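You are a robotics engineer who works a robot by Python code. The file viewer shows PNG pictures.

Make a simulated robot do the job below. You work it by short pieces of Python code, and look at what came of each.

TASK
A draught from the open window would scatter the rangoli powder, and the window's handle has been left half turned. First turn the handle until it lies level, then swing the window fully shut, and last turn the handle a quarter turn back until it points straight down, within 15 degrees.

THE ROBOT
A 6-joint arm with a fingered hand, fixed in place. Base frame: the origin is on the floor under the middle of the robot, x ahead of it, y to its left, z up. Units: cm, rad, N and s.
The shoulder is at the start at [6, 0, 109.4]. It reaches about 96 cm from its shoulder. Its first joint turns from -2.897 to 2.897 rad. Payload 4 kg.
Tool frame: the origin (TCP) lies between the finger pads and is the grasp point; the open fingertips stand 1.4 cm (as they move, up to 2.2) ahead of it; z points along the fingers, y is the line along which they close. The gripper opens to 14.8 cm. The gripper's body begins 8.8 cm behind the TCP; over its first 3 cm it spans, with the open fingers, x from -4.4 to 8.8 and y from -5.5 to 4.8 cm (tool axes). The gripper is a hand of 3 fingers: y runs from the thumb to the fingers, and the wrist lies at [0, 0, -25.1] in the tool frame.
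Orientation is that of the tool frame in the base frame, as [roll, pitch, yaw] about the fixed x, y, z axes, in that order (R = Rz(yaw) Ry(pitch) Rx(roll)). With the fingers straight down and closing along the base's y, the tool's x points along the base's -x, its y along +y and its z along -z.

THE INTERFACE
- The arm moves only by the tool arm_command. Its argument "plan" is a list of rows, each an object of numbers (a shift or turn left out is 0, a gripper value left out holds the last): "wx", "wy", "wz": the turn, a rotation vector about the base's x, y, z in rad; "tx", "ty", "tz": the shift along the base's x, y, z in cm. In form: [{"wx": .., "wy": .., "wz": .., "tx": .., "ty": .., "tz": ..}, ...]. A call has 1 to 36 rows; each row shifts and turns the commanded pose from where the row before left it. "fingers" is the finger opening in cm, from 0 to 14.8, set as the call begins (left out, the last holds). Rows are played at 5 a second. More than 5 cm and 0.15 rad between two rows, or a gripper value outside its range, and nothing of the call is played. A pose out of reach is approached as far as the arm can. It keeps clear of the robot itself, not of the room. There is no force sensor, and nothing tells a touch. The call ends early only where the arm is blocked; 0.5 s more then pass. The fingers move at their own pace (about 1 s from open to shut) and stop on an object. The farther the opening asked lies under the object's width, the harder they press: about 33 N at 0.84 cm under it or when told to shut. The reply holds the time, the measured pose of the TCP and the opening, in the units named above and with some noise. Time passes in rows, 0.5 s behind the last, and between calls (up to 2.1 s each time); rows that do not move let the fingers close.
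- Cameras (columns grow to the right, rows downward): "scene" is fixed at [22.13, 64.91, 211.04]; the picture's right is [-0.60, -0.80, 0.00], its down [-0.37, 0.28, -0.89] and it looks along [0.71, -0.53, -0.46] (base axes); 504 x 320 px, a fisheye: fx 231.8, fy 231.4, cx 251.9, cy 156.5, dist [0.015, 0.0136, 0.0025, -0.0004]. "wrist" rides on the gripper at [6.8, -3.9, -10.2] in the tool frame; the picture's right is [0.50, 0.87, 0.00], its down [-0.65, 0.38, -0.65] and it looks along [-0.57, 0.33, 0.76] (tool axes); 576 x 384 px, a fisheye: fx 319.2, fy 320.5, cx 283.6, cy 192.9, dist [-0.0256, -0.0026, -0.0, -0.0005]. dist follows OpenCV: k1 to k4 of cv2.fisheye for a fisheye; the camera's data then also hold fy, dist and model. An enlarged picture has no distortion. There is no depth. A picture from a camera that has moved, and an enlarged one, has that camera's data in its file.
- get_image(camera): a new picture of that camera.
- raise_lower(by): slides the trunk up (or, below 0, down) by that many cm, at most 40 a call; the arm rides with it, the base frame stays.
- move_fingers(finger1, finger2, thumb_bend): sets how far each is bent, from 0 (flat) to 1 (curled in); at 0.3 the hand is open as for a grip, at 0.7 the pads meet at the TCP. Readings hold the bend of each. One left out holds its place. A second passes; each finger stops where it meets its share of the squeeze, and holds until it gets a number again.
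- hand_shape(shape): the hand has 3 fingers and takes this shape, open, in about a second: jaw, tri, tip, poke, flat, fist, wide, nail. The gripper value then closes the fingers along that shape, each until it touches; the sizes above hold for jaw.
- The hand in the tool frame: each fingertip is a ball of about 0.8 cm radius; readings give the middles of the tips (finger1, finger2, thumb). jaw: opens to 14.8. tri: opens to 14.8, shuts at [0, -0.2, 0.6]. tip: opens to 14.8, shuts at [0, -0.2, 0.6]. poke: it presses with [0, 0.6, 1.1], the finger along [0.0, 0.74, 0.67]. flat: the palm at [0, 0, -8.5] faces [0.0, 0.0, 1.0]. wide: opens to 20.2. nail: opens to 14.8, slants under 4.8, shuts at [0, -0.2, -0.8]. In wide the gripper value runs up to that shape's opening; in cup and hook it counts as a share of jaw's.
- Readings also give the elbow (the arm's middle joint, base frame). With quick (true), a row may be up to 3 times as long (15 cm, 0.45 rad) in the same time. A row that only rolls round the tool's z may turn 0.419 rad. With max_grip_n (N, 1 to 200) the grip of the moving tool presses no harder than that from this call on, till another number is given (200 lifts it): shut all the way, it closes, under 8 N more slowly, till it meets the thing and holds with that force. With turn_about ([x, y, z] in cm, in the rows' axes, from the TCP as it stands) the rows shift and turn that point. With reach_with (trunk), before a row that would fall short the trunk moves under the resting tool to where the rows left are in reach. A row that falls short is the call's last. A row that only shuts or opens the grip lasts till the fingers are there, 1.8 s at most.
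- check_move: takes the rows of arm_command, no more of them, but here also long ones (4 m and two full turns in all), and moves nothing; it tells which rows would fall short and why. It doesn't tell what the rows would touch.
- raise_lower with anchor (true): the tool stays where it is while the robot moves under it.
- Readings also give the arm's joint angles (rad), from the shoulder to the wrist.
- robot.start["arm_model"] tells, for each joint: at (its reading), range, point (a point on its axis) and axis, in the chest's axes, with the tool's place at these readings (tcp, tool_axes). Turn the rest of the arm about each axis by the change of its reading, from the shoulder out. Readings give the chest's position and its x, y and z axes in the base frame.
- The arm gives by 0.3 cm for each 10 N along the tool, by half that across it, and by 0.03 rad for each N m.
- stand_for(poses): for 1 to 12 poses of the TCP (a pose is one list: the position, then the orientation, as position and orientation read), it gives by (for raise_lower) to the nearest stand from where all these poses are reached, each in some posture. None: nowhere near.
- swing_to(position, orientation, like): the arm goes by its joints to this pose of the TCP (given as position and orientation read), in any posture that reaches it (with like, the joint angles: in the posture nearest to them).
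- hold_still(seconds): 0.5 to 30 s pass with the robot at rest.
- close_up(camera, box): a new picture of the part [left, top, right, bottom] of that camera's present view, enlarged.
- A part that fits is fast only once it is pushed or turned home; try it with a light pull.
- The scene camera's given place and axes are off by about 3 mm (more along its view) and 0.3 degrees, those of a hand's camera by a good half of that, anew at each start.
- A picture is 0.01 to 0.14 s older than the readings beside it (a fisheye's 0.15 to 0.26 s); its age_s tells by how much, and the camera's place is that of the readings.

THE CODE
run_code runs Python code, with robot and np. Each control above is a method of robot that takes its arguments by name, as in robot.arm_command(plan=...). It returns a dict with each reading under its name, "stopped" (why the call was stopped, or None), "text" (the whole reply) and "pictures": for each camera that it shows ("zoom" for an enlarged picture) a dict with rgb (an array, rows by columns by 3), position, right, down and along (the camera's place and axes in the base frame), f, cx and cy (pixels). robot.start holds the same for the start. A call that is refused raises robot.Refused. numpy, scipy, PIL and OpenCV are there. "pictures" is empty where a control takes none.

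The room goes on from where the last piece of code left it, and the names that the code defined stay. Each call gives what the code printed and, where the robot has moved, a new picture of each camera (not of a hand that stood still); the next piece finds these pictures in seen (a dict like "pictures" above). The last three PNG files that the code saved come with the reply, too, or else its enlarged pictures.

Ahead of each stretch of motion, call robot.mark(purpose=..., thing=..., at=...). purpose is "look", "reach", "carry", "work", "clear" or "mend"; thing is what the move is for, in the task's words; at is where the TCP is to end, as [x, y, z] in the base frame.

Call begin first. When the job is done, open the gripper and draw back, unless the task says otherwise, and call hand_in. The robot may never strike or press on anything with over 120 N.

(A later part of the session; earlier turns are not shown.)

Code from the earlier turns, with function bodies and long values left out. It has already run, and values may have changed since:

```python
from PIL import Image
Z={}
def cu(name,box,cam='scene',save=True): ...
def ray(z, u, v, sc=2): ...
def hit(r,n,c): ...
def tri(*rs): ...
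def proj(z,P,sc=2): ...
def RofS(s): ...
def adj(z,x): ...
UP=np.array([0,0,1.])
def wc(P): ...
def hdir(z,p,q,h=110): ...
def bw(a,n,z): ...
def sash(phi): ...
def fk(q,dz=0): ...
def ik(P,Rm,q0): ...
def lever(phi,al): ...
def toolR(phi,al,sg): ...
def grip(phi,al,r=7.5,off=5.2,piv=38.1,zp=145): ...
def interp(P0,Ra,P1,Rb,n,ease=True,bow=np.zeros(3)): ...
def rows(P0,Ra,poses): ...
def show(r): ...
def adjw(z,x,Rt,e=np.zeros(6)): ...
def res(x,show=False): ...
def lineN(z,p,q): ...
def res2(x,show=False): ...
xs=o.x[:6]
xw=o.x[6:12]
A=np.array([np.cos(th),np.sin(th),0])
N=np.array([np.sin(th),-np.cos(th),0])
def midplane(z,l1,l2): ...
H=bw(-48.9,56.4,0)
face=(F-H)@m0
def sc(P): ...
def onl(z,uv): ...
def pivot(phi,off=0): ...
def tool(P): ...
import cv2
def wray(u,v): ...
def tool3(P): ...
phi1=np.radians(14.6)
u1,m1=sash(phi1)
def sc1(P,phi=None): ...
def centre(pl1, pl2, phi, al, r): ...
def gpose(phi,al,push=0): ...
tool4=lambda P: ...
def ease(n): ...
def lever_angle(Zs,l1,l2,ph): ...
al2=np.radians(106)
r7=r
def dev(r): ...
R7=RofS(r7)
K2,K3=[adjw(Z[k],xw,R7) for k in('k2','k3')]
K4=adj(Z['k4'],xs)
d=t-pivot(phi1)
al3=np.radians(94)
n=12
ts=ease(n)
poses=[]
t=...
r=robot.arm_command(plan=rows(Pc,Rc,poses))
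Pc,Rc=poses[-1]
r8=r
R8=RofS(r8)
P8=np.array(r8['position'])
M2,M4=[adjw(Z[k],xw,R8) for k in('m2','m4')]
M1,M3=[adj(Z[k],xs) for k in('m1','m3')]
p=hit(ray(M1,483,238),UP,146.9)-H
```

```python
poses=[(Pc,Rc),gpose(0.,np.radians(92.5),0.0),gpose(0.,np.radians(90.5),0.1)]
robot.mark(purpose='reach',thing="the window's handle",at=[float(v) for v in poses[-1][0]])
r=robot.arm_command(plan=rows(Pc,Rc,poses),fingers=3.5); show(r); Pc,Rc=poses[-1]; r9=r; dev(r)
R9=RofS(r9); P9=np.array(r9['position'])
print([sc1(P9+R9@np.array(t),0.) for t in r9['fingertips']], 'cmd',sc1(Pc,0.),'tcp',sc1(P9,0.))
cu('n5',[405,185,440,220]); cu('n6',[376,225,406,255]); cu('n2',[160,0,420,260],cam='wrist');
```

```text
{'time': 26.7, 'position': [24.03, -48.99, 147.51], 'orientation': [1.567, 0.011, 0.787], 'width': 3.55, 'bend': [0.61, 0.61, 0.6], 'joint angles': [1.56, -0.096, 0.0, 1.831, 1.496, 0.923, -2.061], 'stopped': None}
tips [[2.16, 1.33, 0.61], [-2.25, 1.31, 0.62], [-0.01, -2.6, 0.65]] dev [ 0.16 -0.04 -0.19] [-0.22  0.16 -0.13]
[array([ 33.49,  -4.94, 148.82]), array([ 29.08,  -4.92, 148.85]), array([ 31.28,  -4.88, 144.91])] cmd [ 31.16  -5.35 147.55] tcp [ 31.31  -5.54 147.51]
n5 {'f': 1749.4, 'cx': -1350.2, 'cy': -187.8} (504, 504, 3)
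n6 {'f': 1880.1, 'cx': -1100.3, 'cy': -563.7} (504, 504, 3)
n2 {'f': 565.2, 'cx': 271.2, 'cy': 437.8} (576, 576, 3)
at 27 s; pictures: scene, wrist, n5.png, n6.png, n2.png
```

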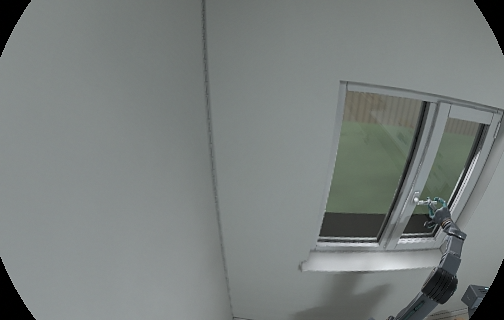

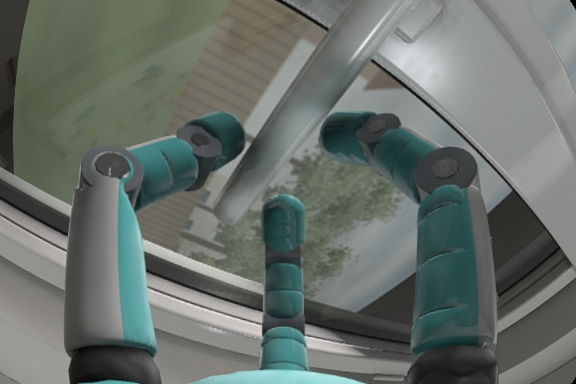

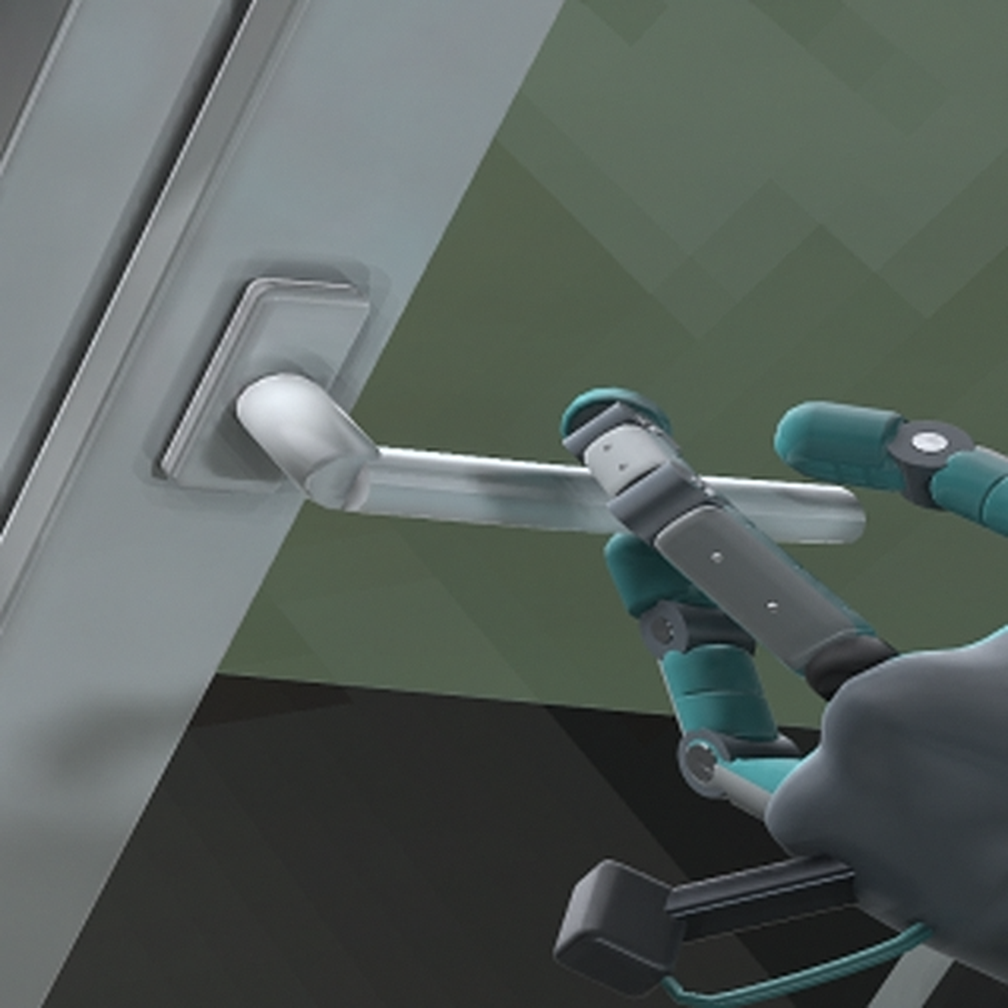

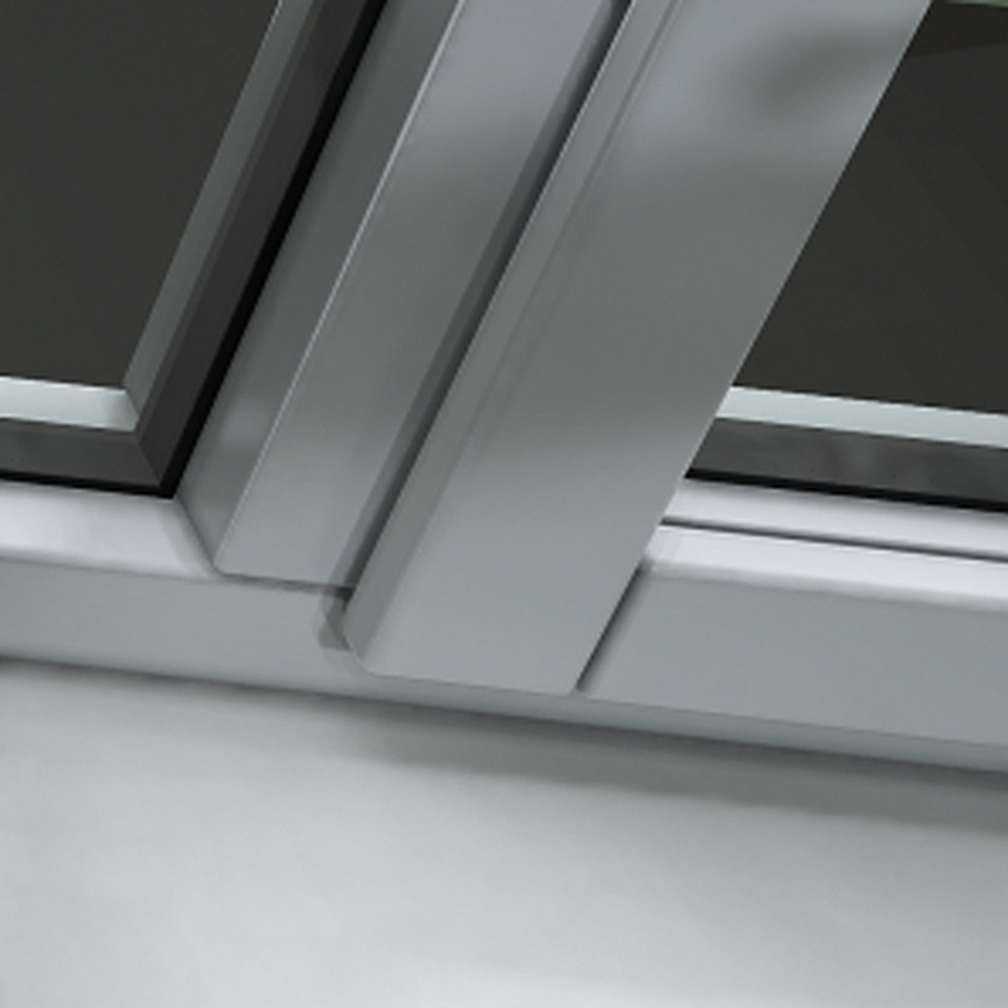

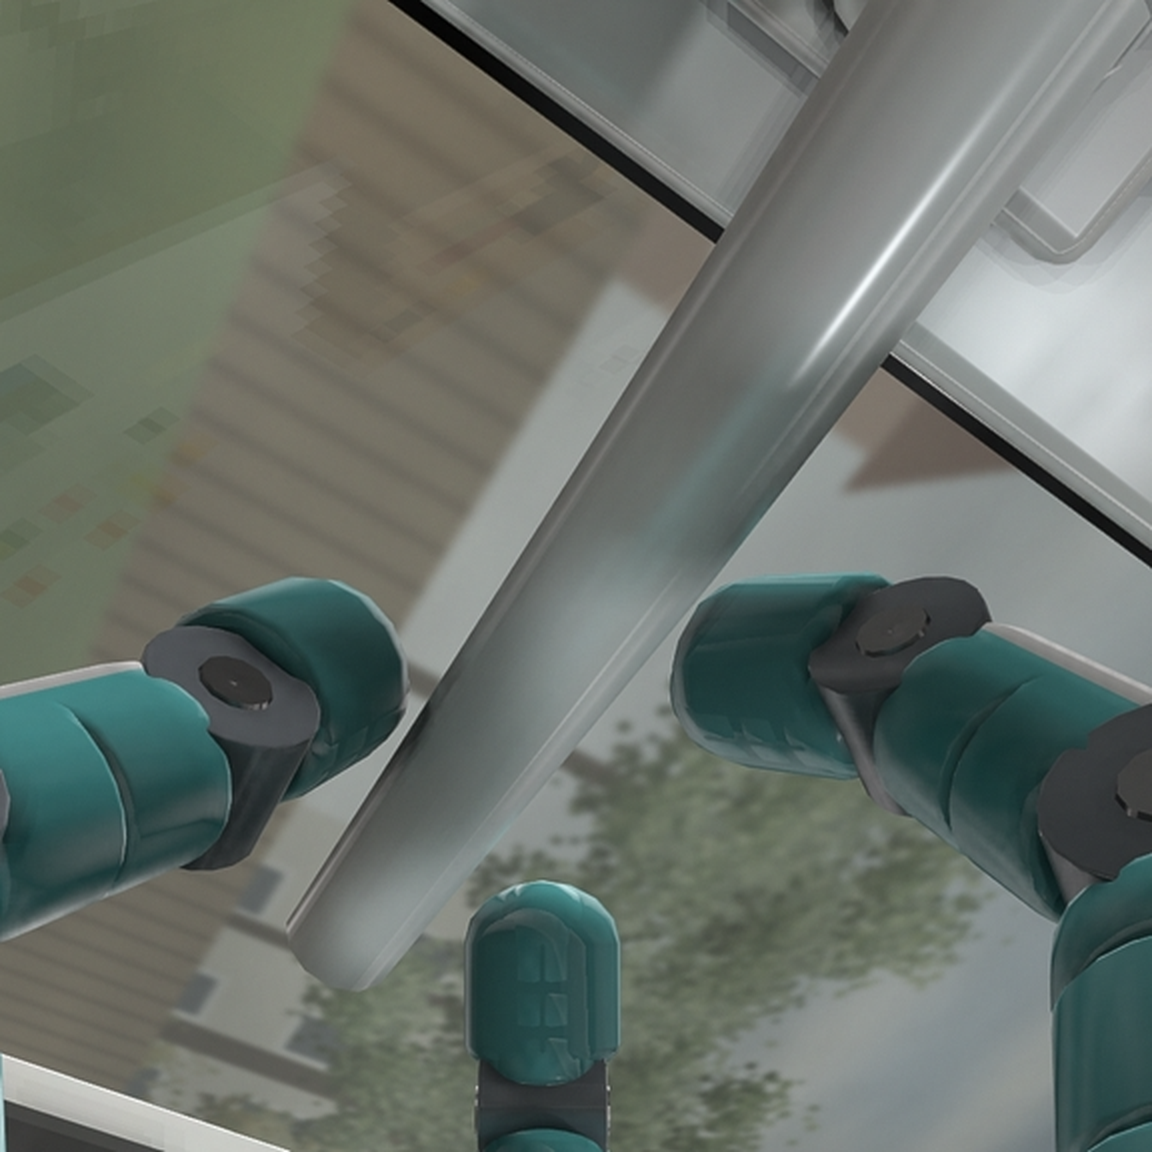

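```python
seq=[(87,0.1),(82.5,0.3),(77.5,0.5),(72,0.6),(66,0.6),(60,0.6),(54,0.6),(49,0.6),(45,0.6)]
poses=[gpose(0.,np.radians(a),p) for a,p in seq]
robot.mark(purpose='work',thing="the window's handle",at=[float(v) for v in gpose(0.,np.radians(-8),0.6)[0]])
r=robot.arm_command(plan=rows(Pc,Rc,poses)); show(r); Pc,Rc=poses[-1]; r10=r; dev(r)
R10=RofS(r10); P10=np.array(r10['position'])
print([sc1(P10+R10@np.array(t),0.) for t in r10['fingertips']], 'cmd',sc1(Pc,0.),'tcp',sc1(P10,0.))
cu('o5',[405,185,440,220]); cu('o6',[376,225,406,255]); cu('o2',[160,0,420,260],cam='wrist');
```

```text
{'time': 29.1, 'position': [25.03, -48.41, 142.42], 'orientation': [1.539, -0.778, 0.797], 'width': 3.75, 'bend': [0.58, 0.59, 0.6], 'joint angles': [1.506, -0.101, 0.0, 2.014, 1.724, 0.916, -1.553], 'stopped': None}
tips [[2.57, 1.7, 0.71], [-1.57, 3.15, 0.42], [-0.01, -2.6, 0.65]] dev [ 0.15  1.22 -0.4 ] [-1.3   0.53 -0.42]
[array([ 33.06,  -4.6 , 145.45]), array([ 29.1 ,  -4.88, 143.57]), array([ 34.24,  -4.54, 140.58])] cmd [ 33.19  -4.85 141.45] tcp [ 32.43  -5.25 142.42]
o5 {'f': 1749.4, 'cx': -1350.2, 'cy': -187.8} (504, 504, 3)
o6 {'f': 1880.1, 'cx': -1100.3, 'cy': -563.7} (504, 504, 3)
o2 {'f': 565.2, 'cx': 271.2, 'cy': 437.8} (576, 576, 3)
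at 30 s; pictures: scene, wrist, o5.png, o6.png, o2.png
```

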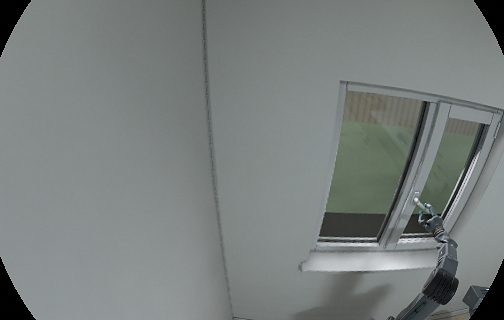

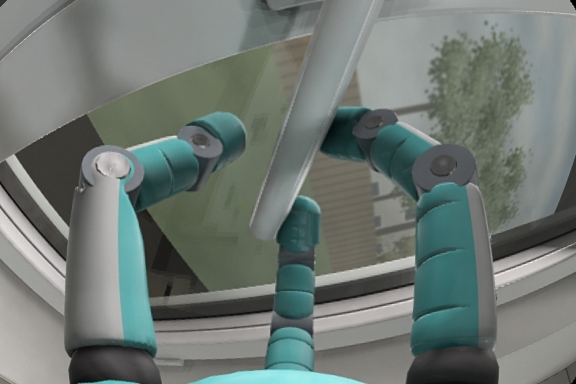

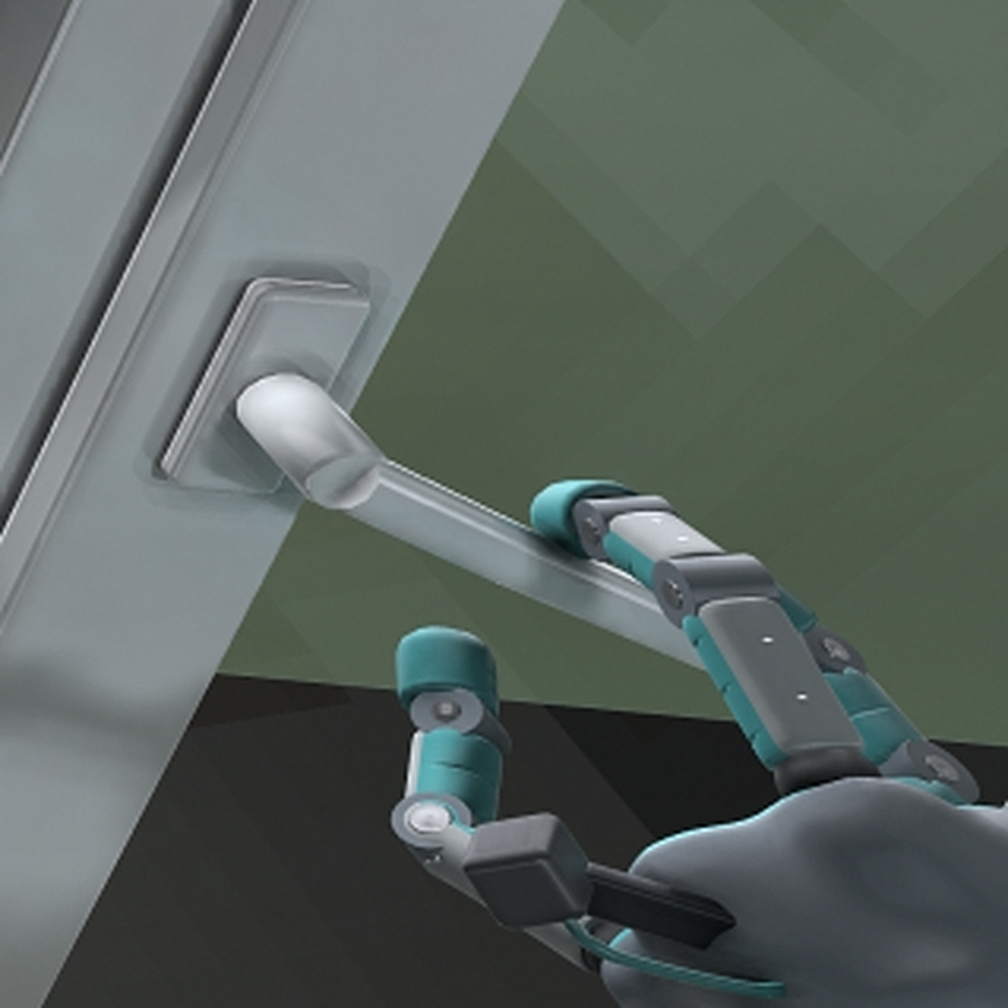

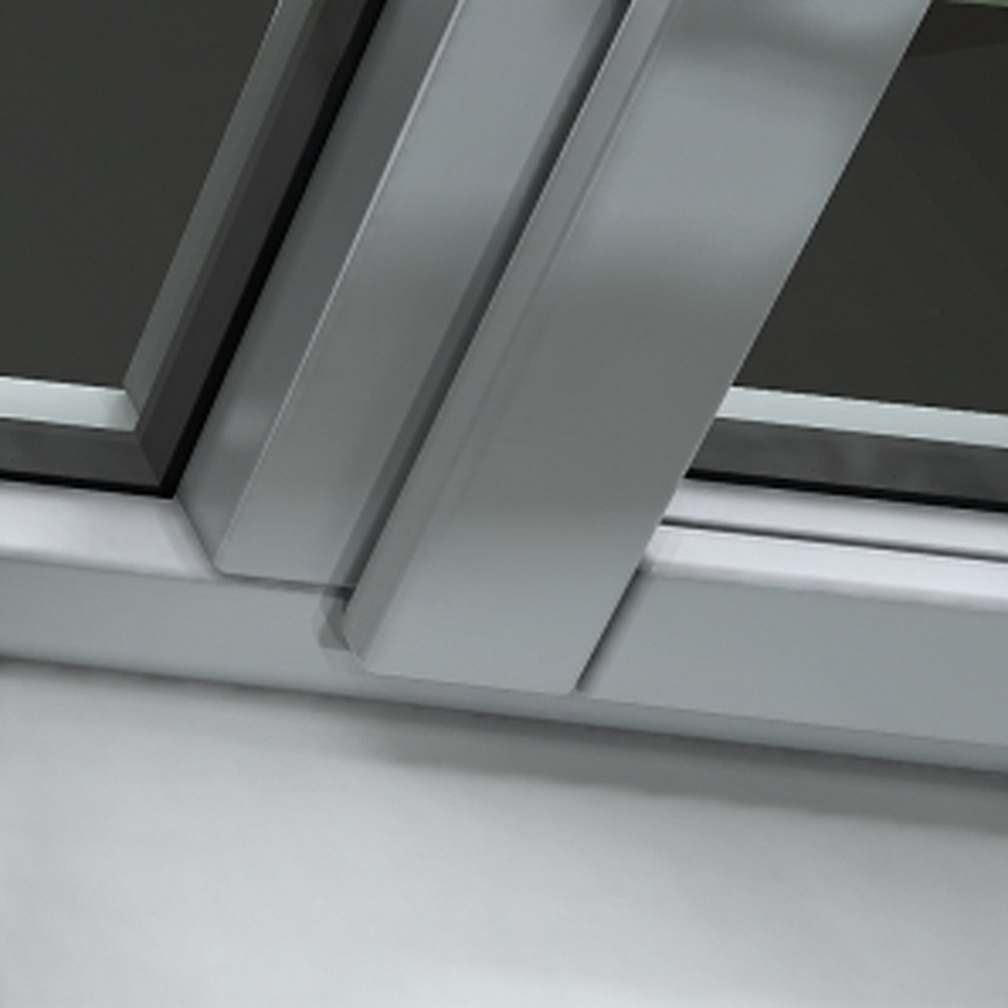

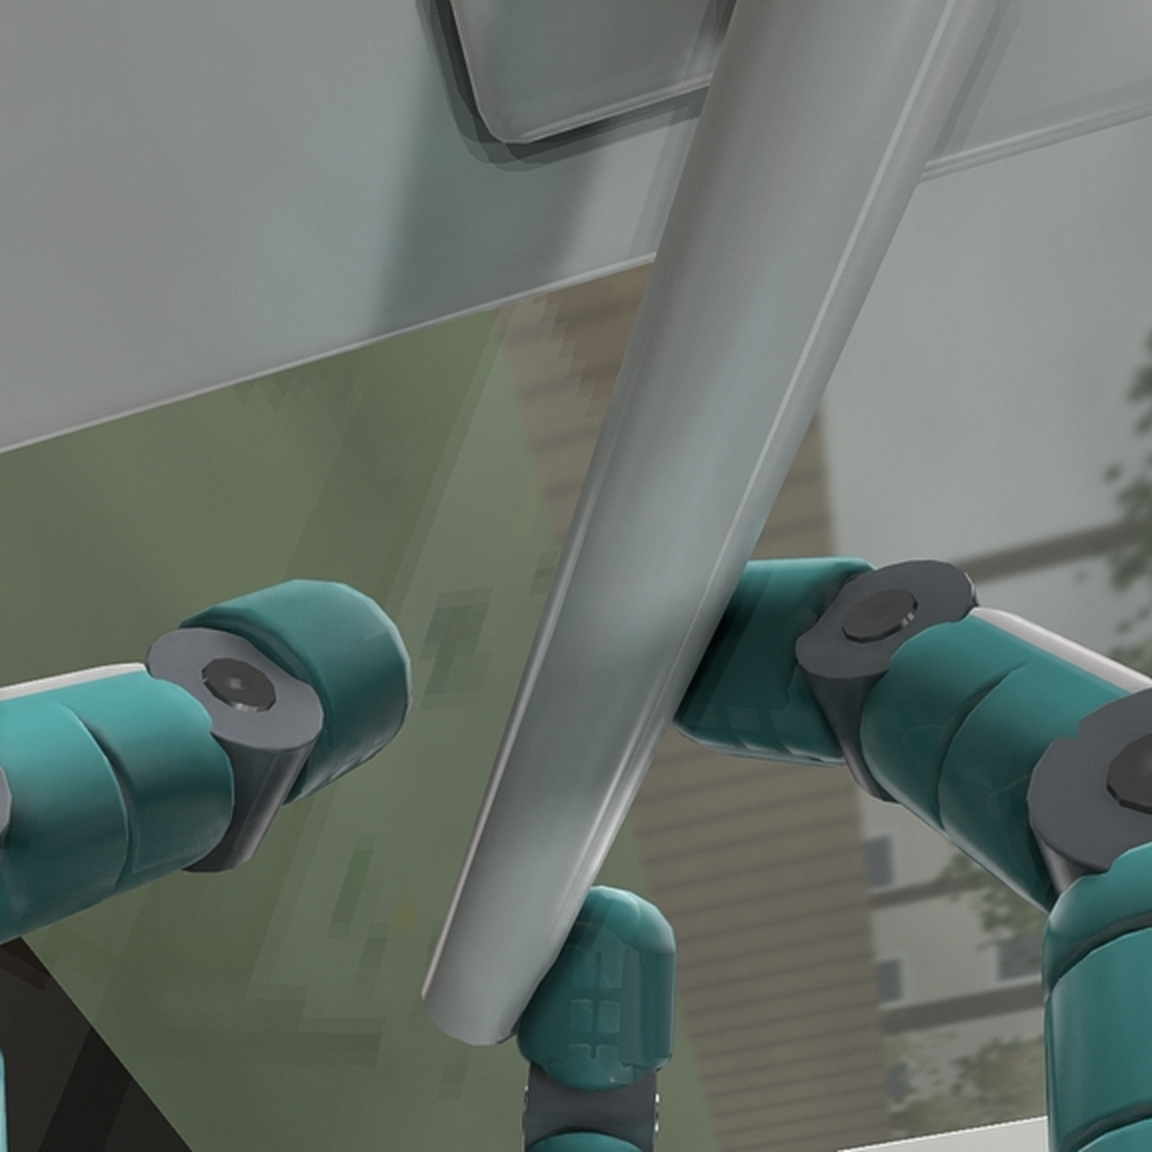

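```python
O2=adjw(Z['o2'],xw,R10); O5=adj(Z['o5'],xs)
la=lever_angle(O2,((735,0),(423,992)),((920,185),(525,1010)),0.); print(la,lever_angle(O5,((385,460),(640,590)),((348,510),(690,662)),0.))
a_end=-(la-45)+1
poses=[gpose(0.,np.radians(45+(a_end-45)*t),0.6) for t in ease(14)]
pl=rows(Pc,Rc,poses); chk=robot.check_move(plan=pl)['text']; print(a_end,chk)
if 'every row' in chk and 58<la<70:
    robot.mark(purpose='work',thing="the window's handle",at=[float(v) for v in poses[-1][0]])
    r=robot.arm_command(plan=pl); show(r); Pc,Rc=poses[-1]; r11=r; dev(r)
    R11=RofS(r11); P11=np.array(r11['position'])
    print([sc1(P11+R11@np.array(t),0.) for t in r11['fingertips']], 'cmd',sc1(Pc,0.),'tcp',sc1(P11,0.))
    cu('p5',[400,188,435,223]); cu('p6',[376,225,406,255]); cu('p2',[160,0,420,260],cam='wrist');
```

```text
58.091099344735696 65.92128413428996
-12.091099344735696 every row is in reach
fingertips at the last pose, as now bent (base frame): [[30.5, -44.1, 140.5], [30.5, -44.0, 136.4], [33.2, -41.5, 139.1]]
{'time': 33.3, 'position': [30.15, -43.65, 138.4], 'orientation': [-1.618, -1.376, -2.325], 'width': 3.51, 'bend': [0.6, 0.61, 0.6], 'joint angles': [1.292, -0.185, 0.0, 2.197, 2.044, 0.744, -0.782], 'stopped': None}
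tips [[2.25, 1.31, 0.59], [-1.64, 2.16, 0.48], [-0.04, -2.53, 0.61]] dev [-0.03  1.27 -0.15] [-0.88 -0.35 -0.94]
[array([ 37.69,  -4.42, 140.35]), array([ 37.61,  -4.56, 136.37]), array([ 41.9 ,  -4.35, 138.84])] cmd [ 40.65  -4.85 138.7 ] tcp [ 39.42  -5.   138.4 ]
p5 {'f': 1796.6, 'cx': -1329.3, 'cy': -223.0} (504, 504, 3)
p6 {'f': 1880.1, 'cx': -1100.3, 'cy': -563.7} (504, 504, 3)
p2 {'f': 565.2, 'cx': 271.2, 'cy': 437.8} (576, 576, 3)
at 33 s; pictures: scene, wrist, p5.png, p6.png, p2.png
```

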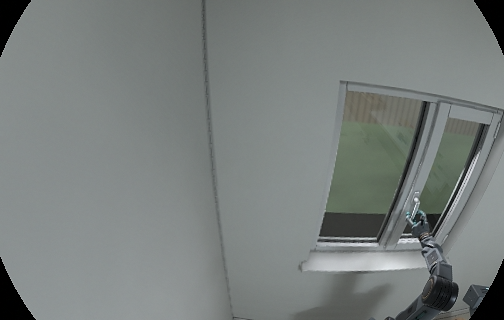

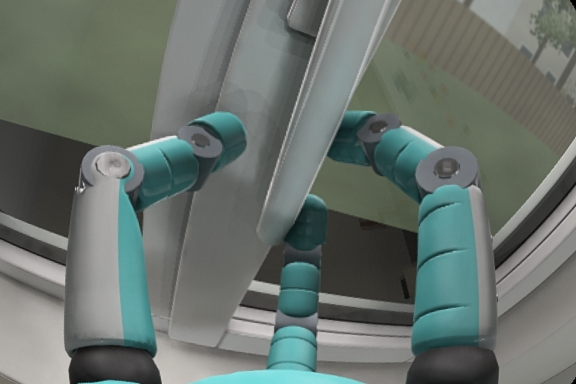

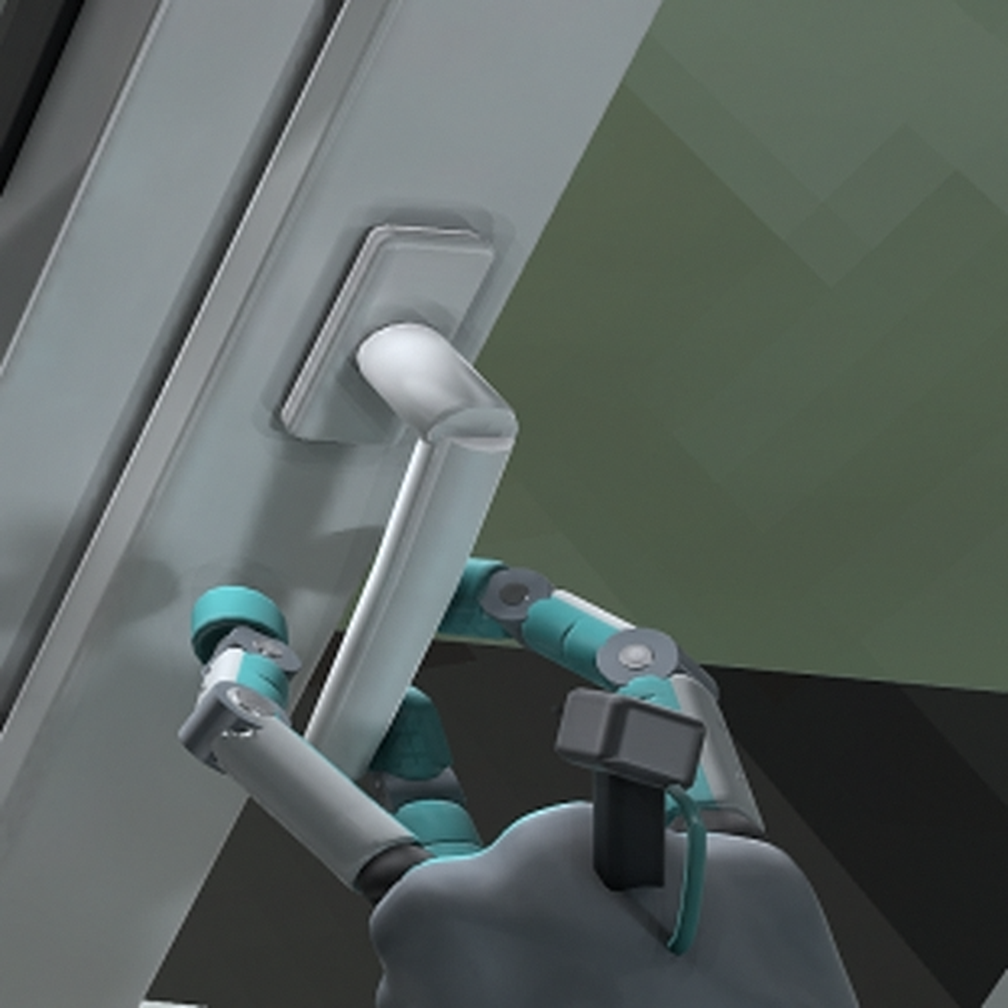

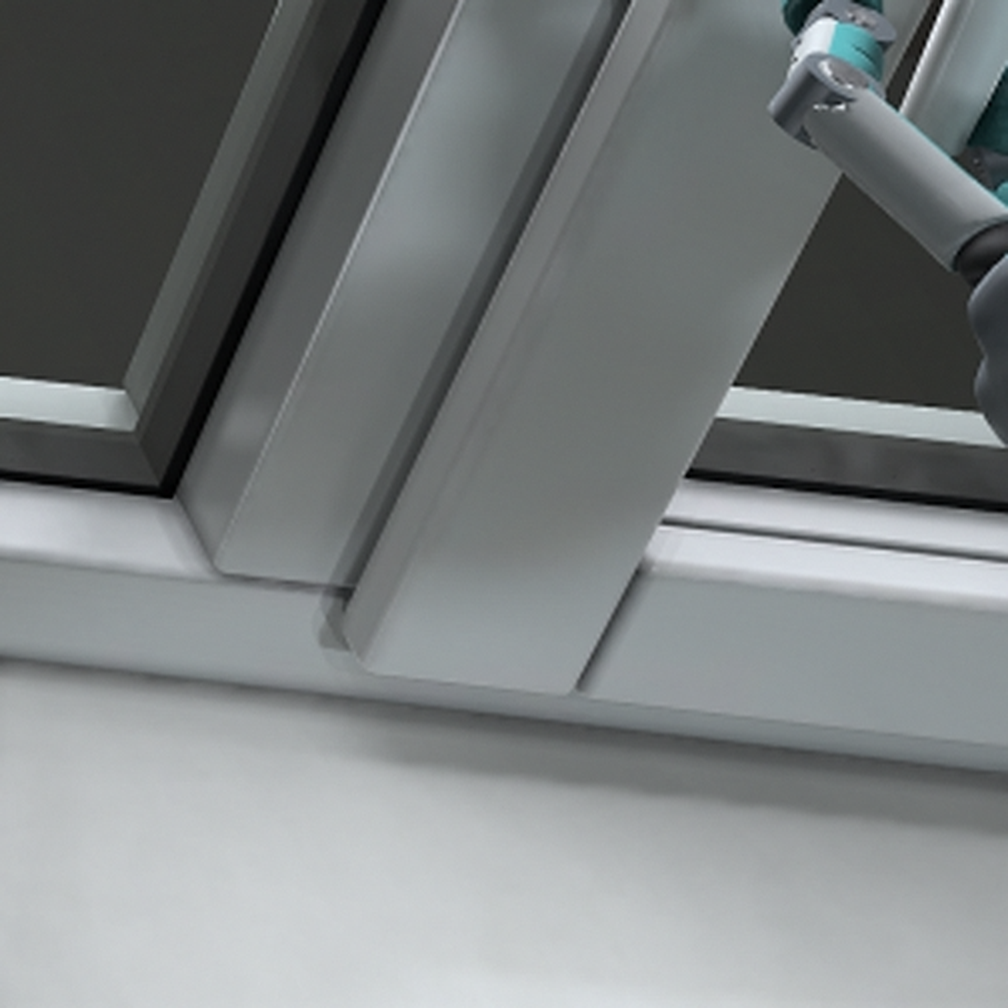

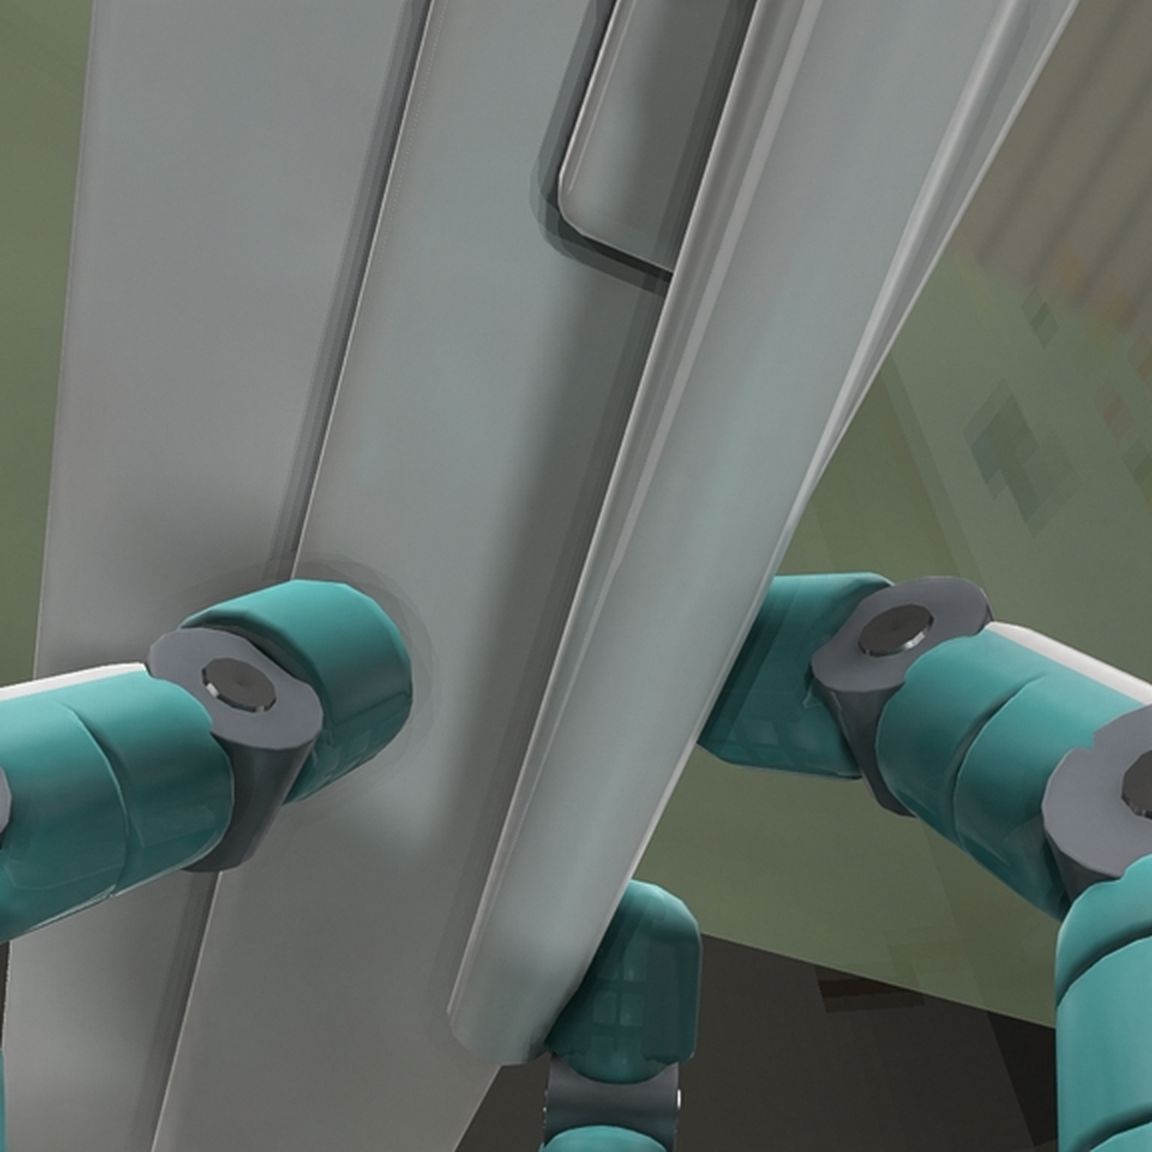

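```python
Q2=adjw(Z['p2'],xw,R11); Q5=adj(Z['p5'],xs)
print(lever_angle(Q2,((758,0),(448,1010)),((1078,0),(548,1045)),0.), lever_angle(Q5,((422,440),(305,738)),((514,440),(362,775)),0.))
t=hit(ray(Q2,498,1028),N,H@N+face-4.8); d=t-pivot(0.); print('tip',sc1(t,0.),np.degrees(np.arctan2(-d@A,-d[2])))
```

```text
2.346908372117765 4.046320953523392
tip [ 38.61  -4.8  134.21] 3.7717850044395798
at 33 s; pictures: none, as the robot has not moved
```

```python
seq=[(-6,0.4),(0,0.0),(2,-1.0),(2,-3),(2,-5.7),(2,-8.5),(2,-10.7),(2,-12)]
poses=[gpose(0.,np.radians(a),p) for a,p in seq]
pl=rows(Pc,Rc,poses); chk=robot.check_move(plan=pl)['text']; print(chk)
if 'every row' in chk:
    robot.mark(purpose='clear',thing="the window's handle",at=[float(v) for v in poses[-1][0]])
    r=robot.arm_command(plan=pl,fingers=14.8); show(r); Pc,Rc=poses[-1]; r12=r; dev(r)
    cu('q5',[400,188,435,223]); cu('q6',[376,225,406,255],save=False); cu('q1',[340,80,500,260]); cu('q2',[160,0,420,260],cam='wrist');
    a=Z['q6']['rgb'].astype(float); b=Z['m6']['rgb'].astype(float)
    print('shift of the sash corner since it was pushed home',cv2.phaseCorrelate(a[250:400,140:340].mean(2),b[250:400,140:340].mean(2)))
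```

```text
every row is in reach
fingertips at the last pose, as now bent (base frame): [[20.3, -36.6, 140.8], [19.5, -37.2, 137.0], [22.9, -33.9, 138.4]]
{'time': 35.3, 'position': [20.86, -35.03, 138.69], 'orientation': [1.525, -1.539, 0.827], 'width': 14.74, 'bend': [0.3, 0.3, 0.29], 'joint angles': [1.728, -0.426, 0.0, 2.375, 1.518, 1.162, -0.81], 'stopped': None}
tips [[7.09, 4.09, 0.54], [-7.02, 4.1, 0.63], [0.07, -8.27, 0.63]] dev [ 0.05 -0.32 -0.21] [-0.17  0.08  0.18]
q5 {'f': 1796.6, 'cx': -1329.3, 'cy': -223.0} (504, 504, 3)
q6 {'f': 1880.1, 'cx': -1100.3, 'cy': -563.7} (504, 504, 3)
q1 {'f': 343.1, 'cx': -137.1, 'cy': 212.2} (504, 504, 3)
q2 {'f': 565.2, 'cx': 271.2, 'cy': 437.8} (576, 576, 3)
shift of the sash corner since it was pushed home ((-0.8078905013811237, -1.1414064692378787), 0.9586319202340723)
at 35 s; pictures: scene, wrist, q5.png, q1.png, q2.png
```

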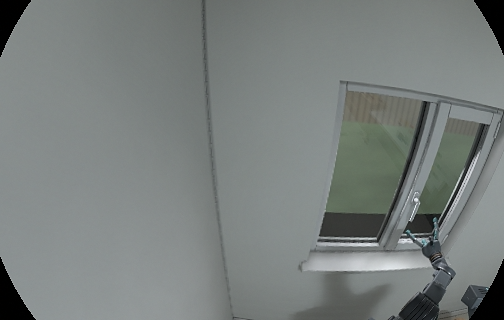

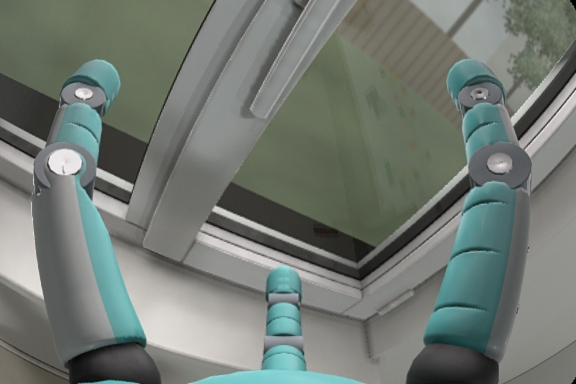

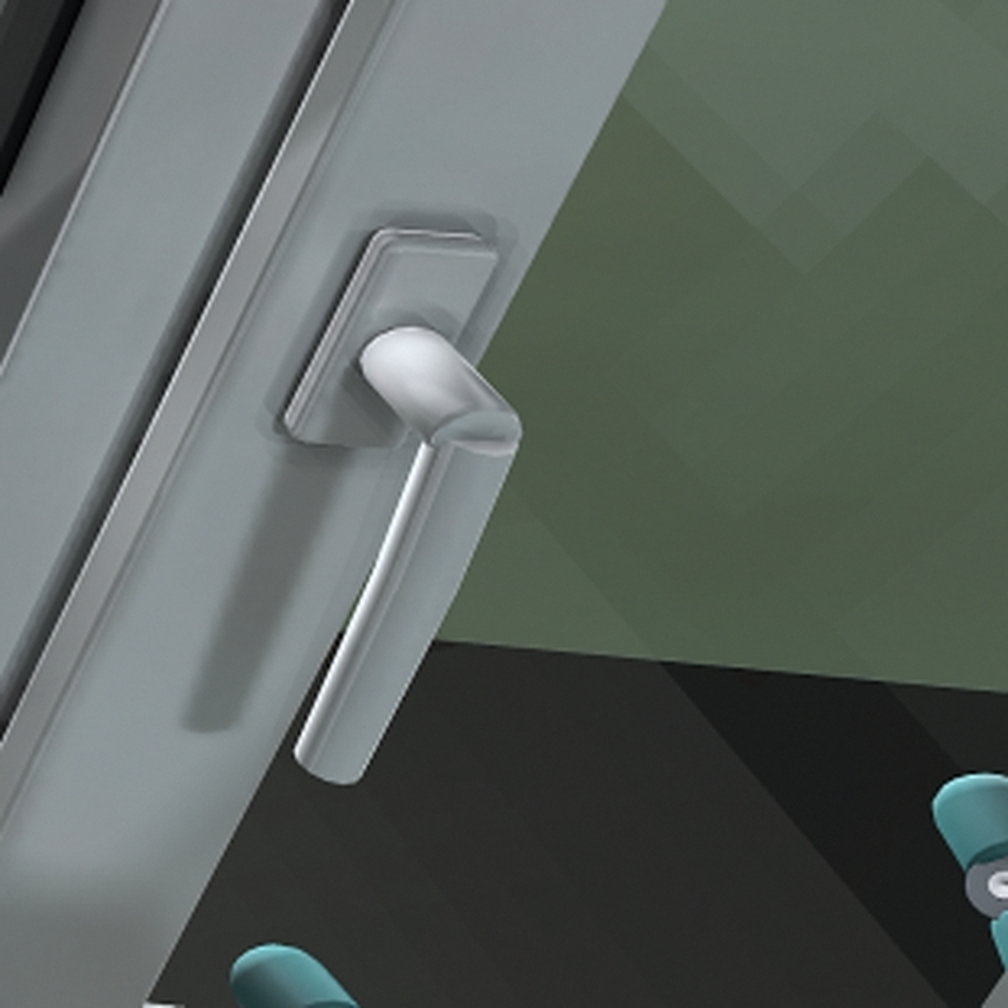

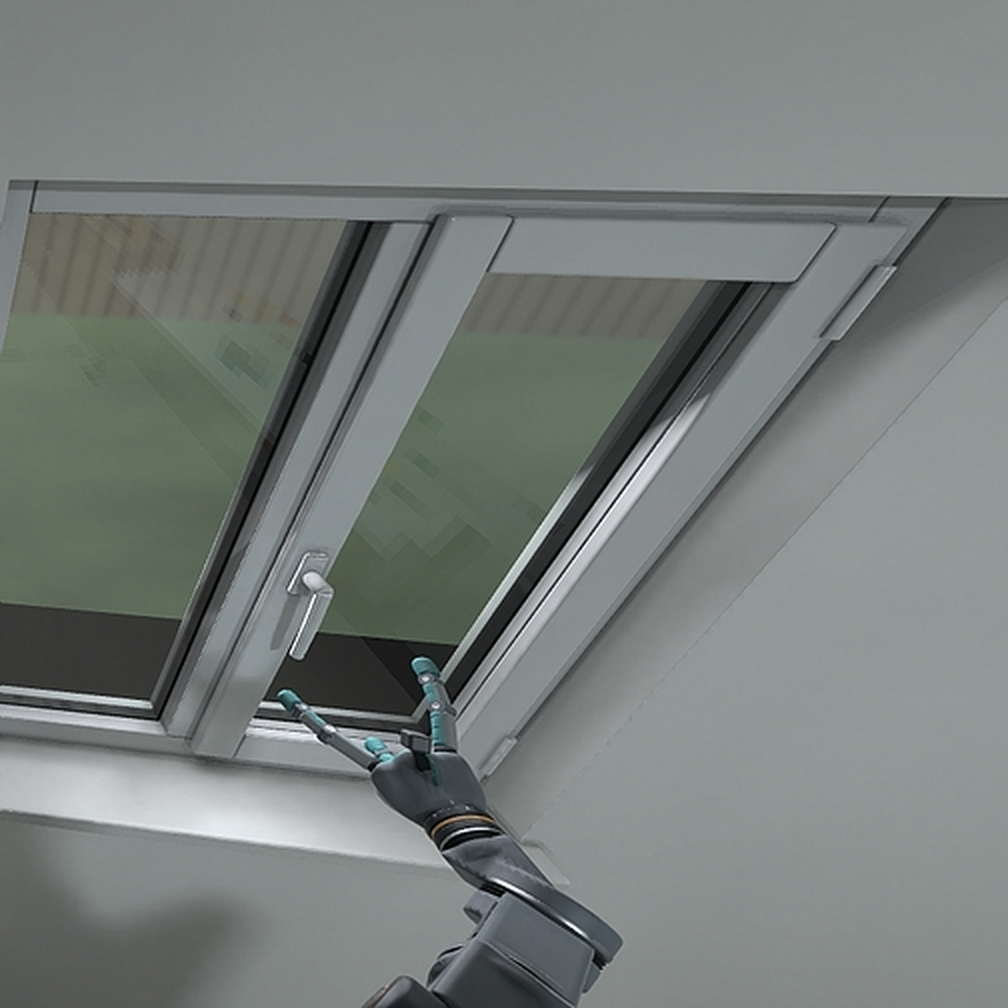

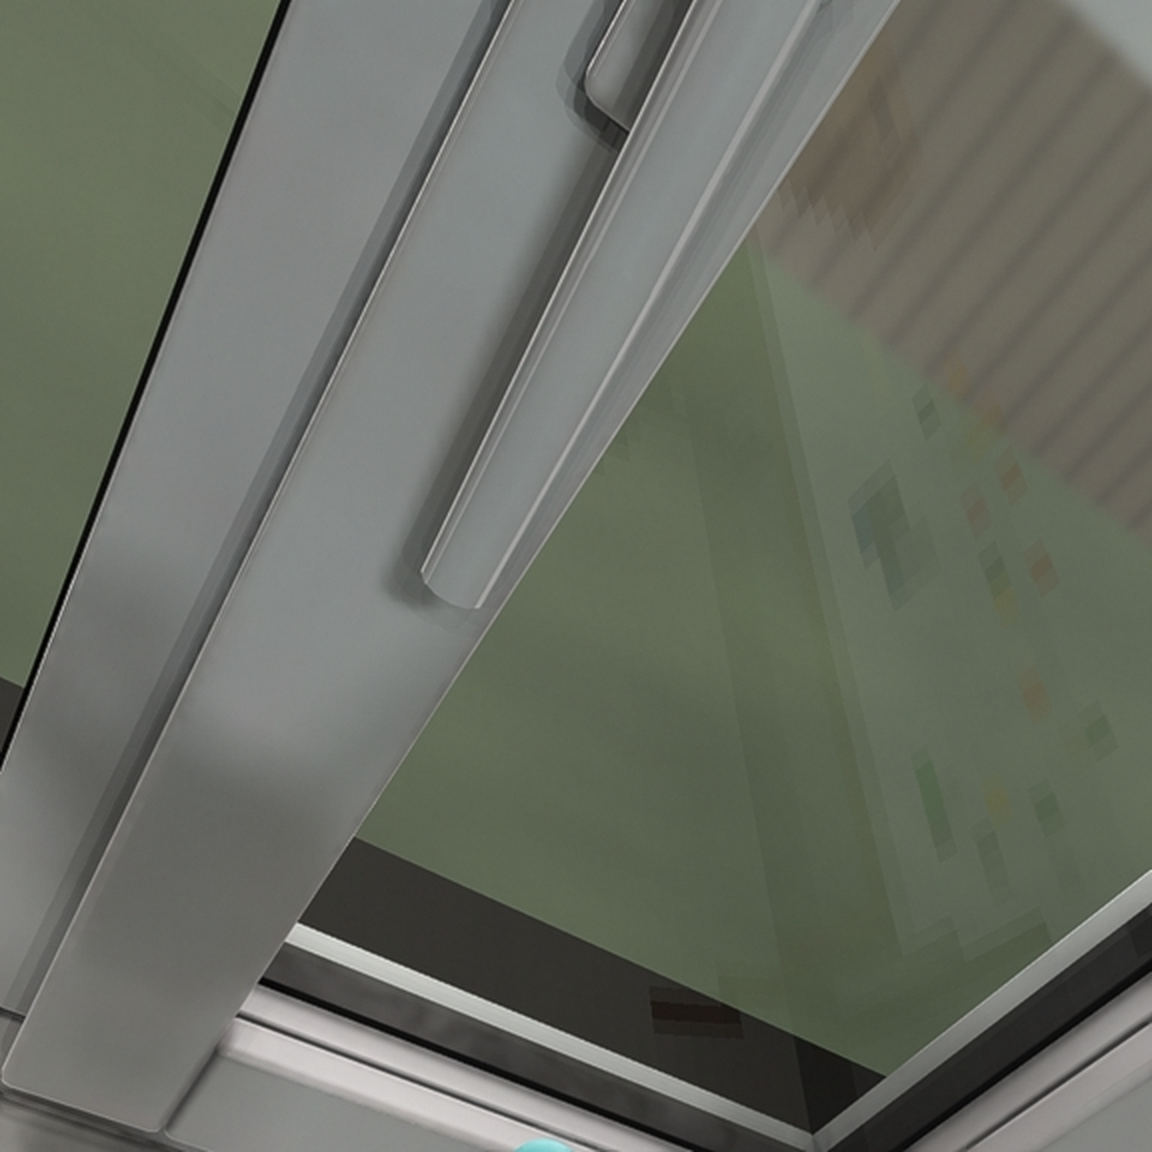

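```python
R12=RofS(r12); S2=adjw(Z['q2'],xw,R12); S5=adj(Z['q5'],xs)
print('handle from straight down',lever_angle(S2,((692,0),(423,572)),((832,0),(483,605)),0.), lever_angle(S5,((426,445),(294,752)),((519,445),(362,778)),0.))
for nm,Zs,uv in [('pushed home',Q5,(283,422)),('now',S5,(287,426))]:
    p=hit(ray(Zs,*uv),UP,143.4)-H; print(nm,np.degrees(np.arctan2(-p@N,p@A)))
```

```text
handle from straight down 3.6693335151513344 3.014927301464591
pushed home 0.23298654294579352
now 0.46057714493043606
at 35 s; pictures: none, as the robot has not moved
```

Request:
hand_in()

```text
Handed in.
```

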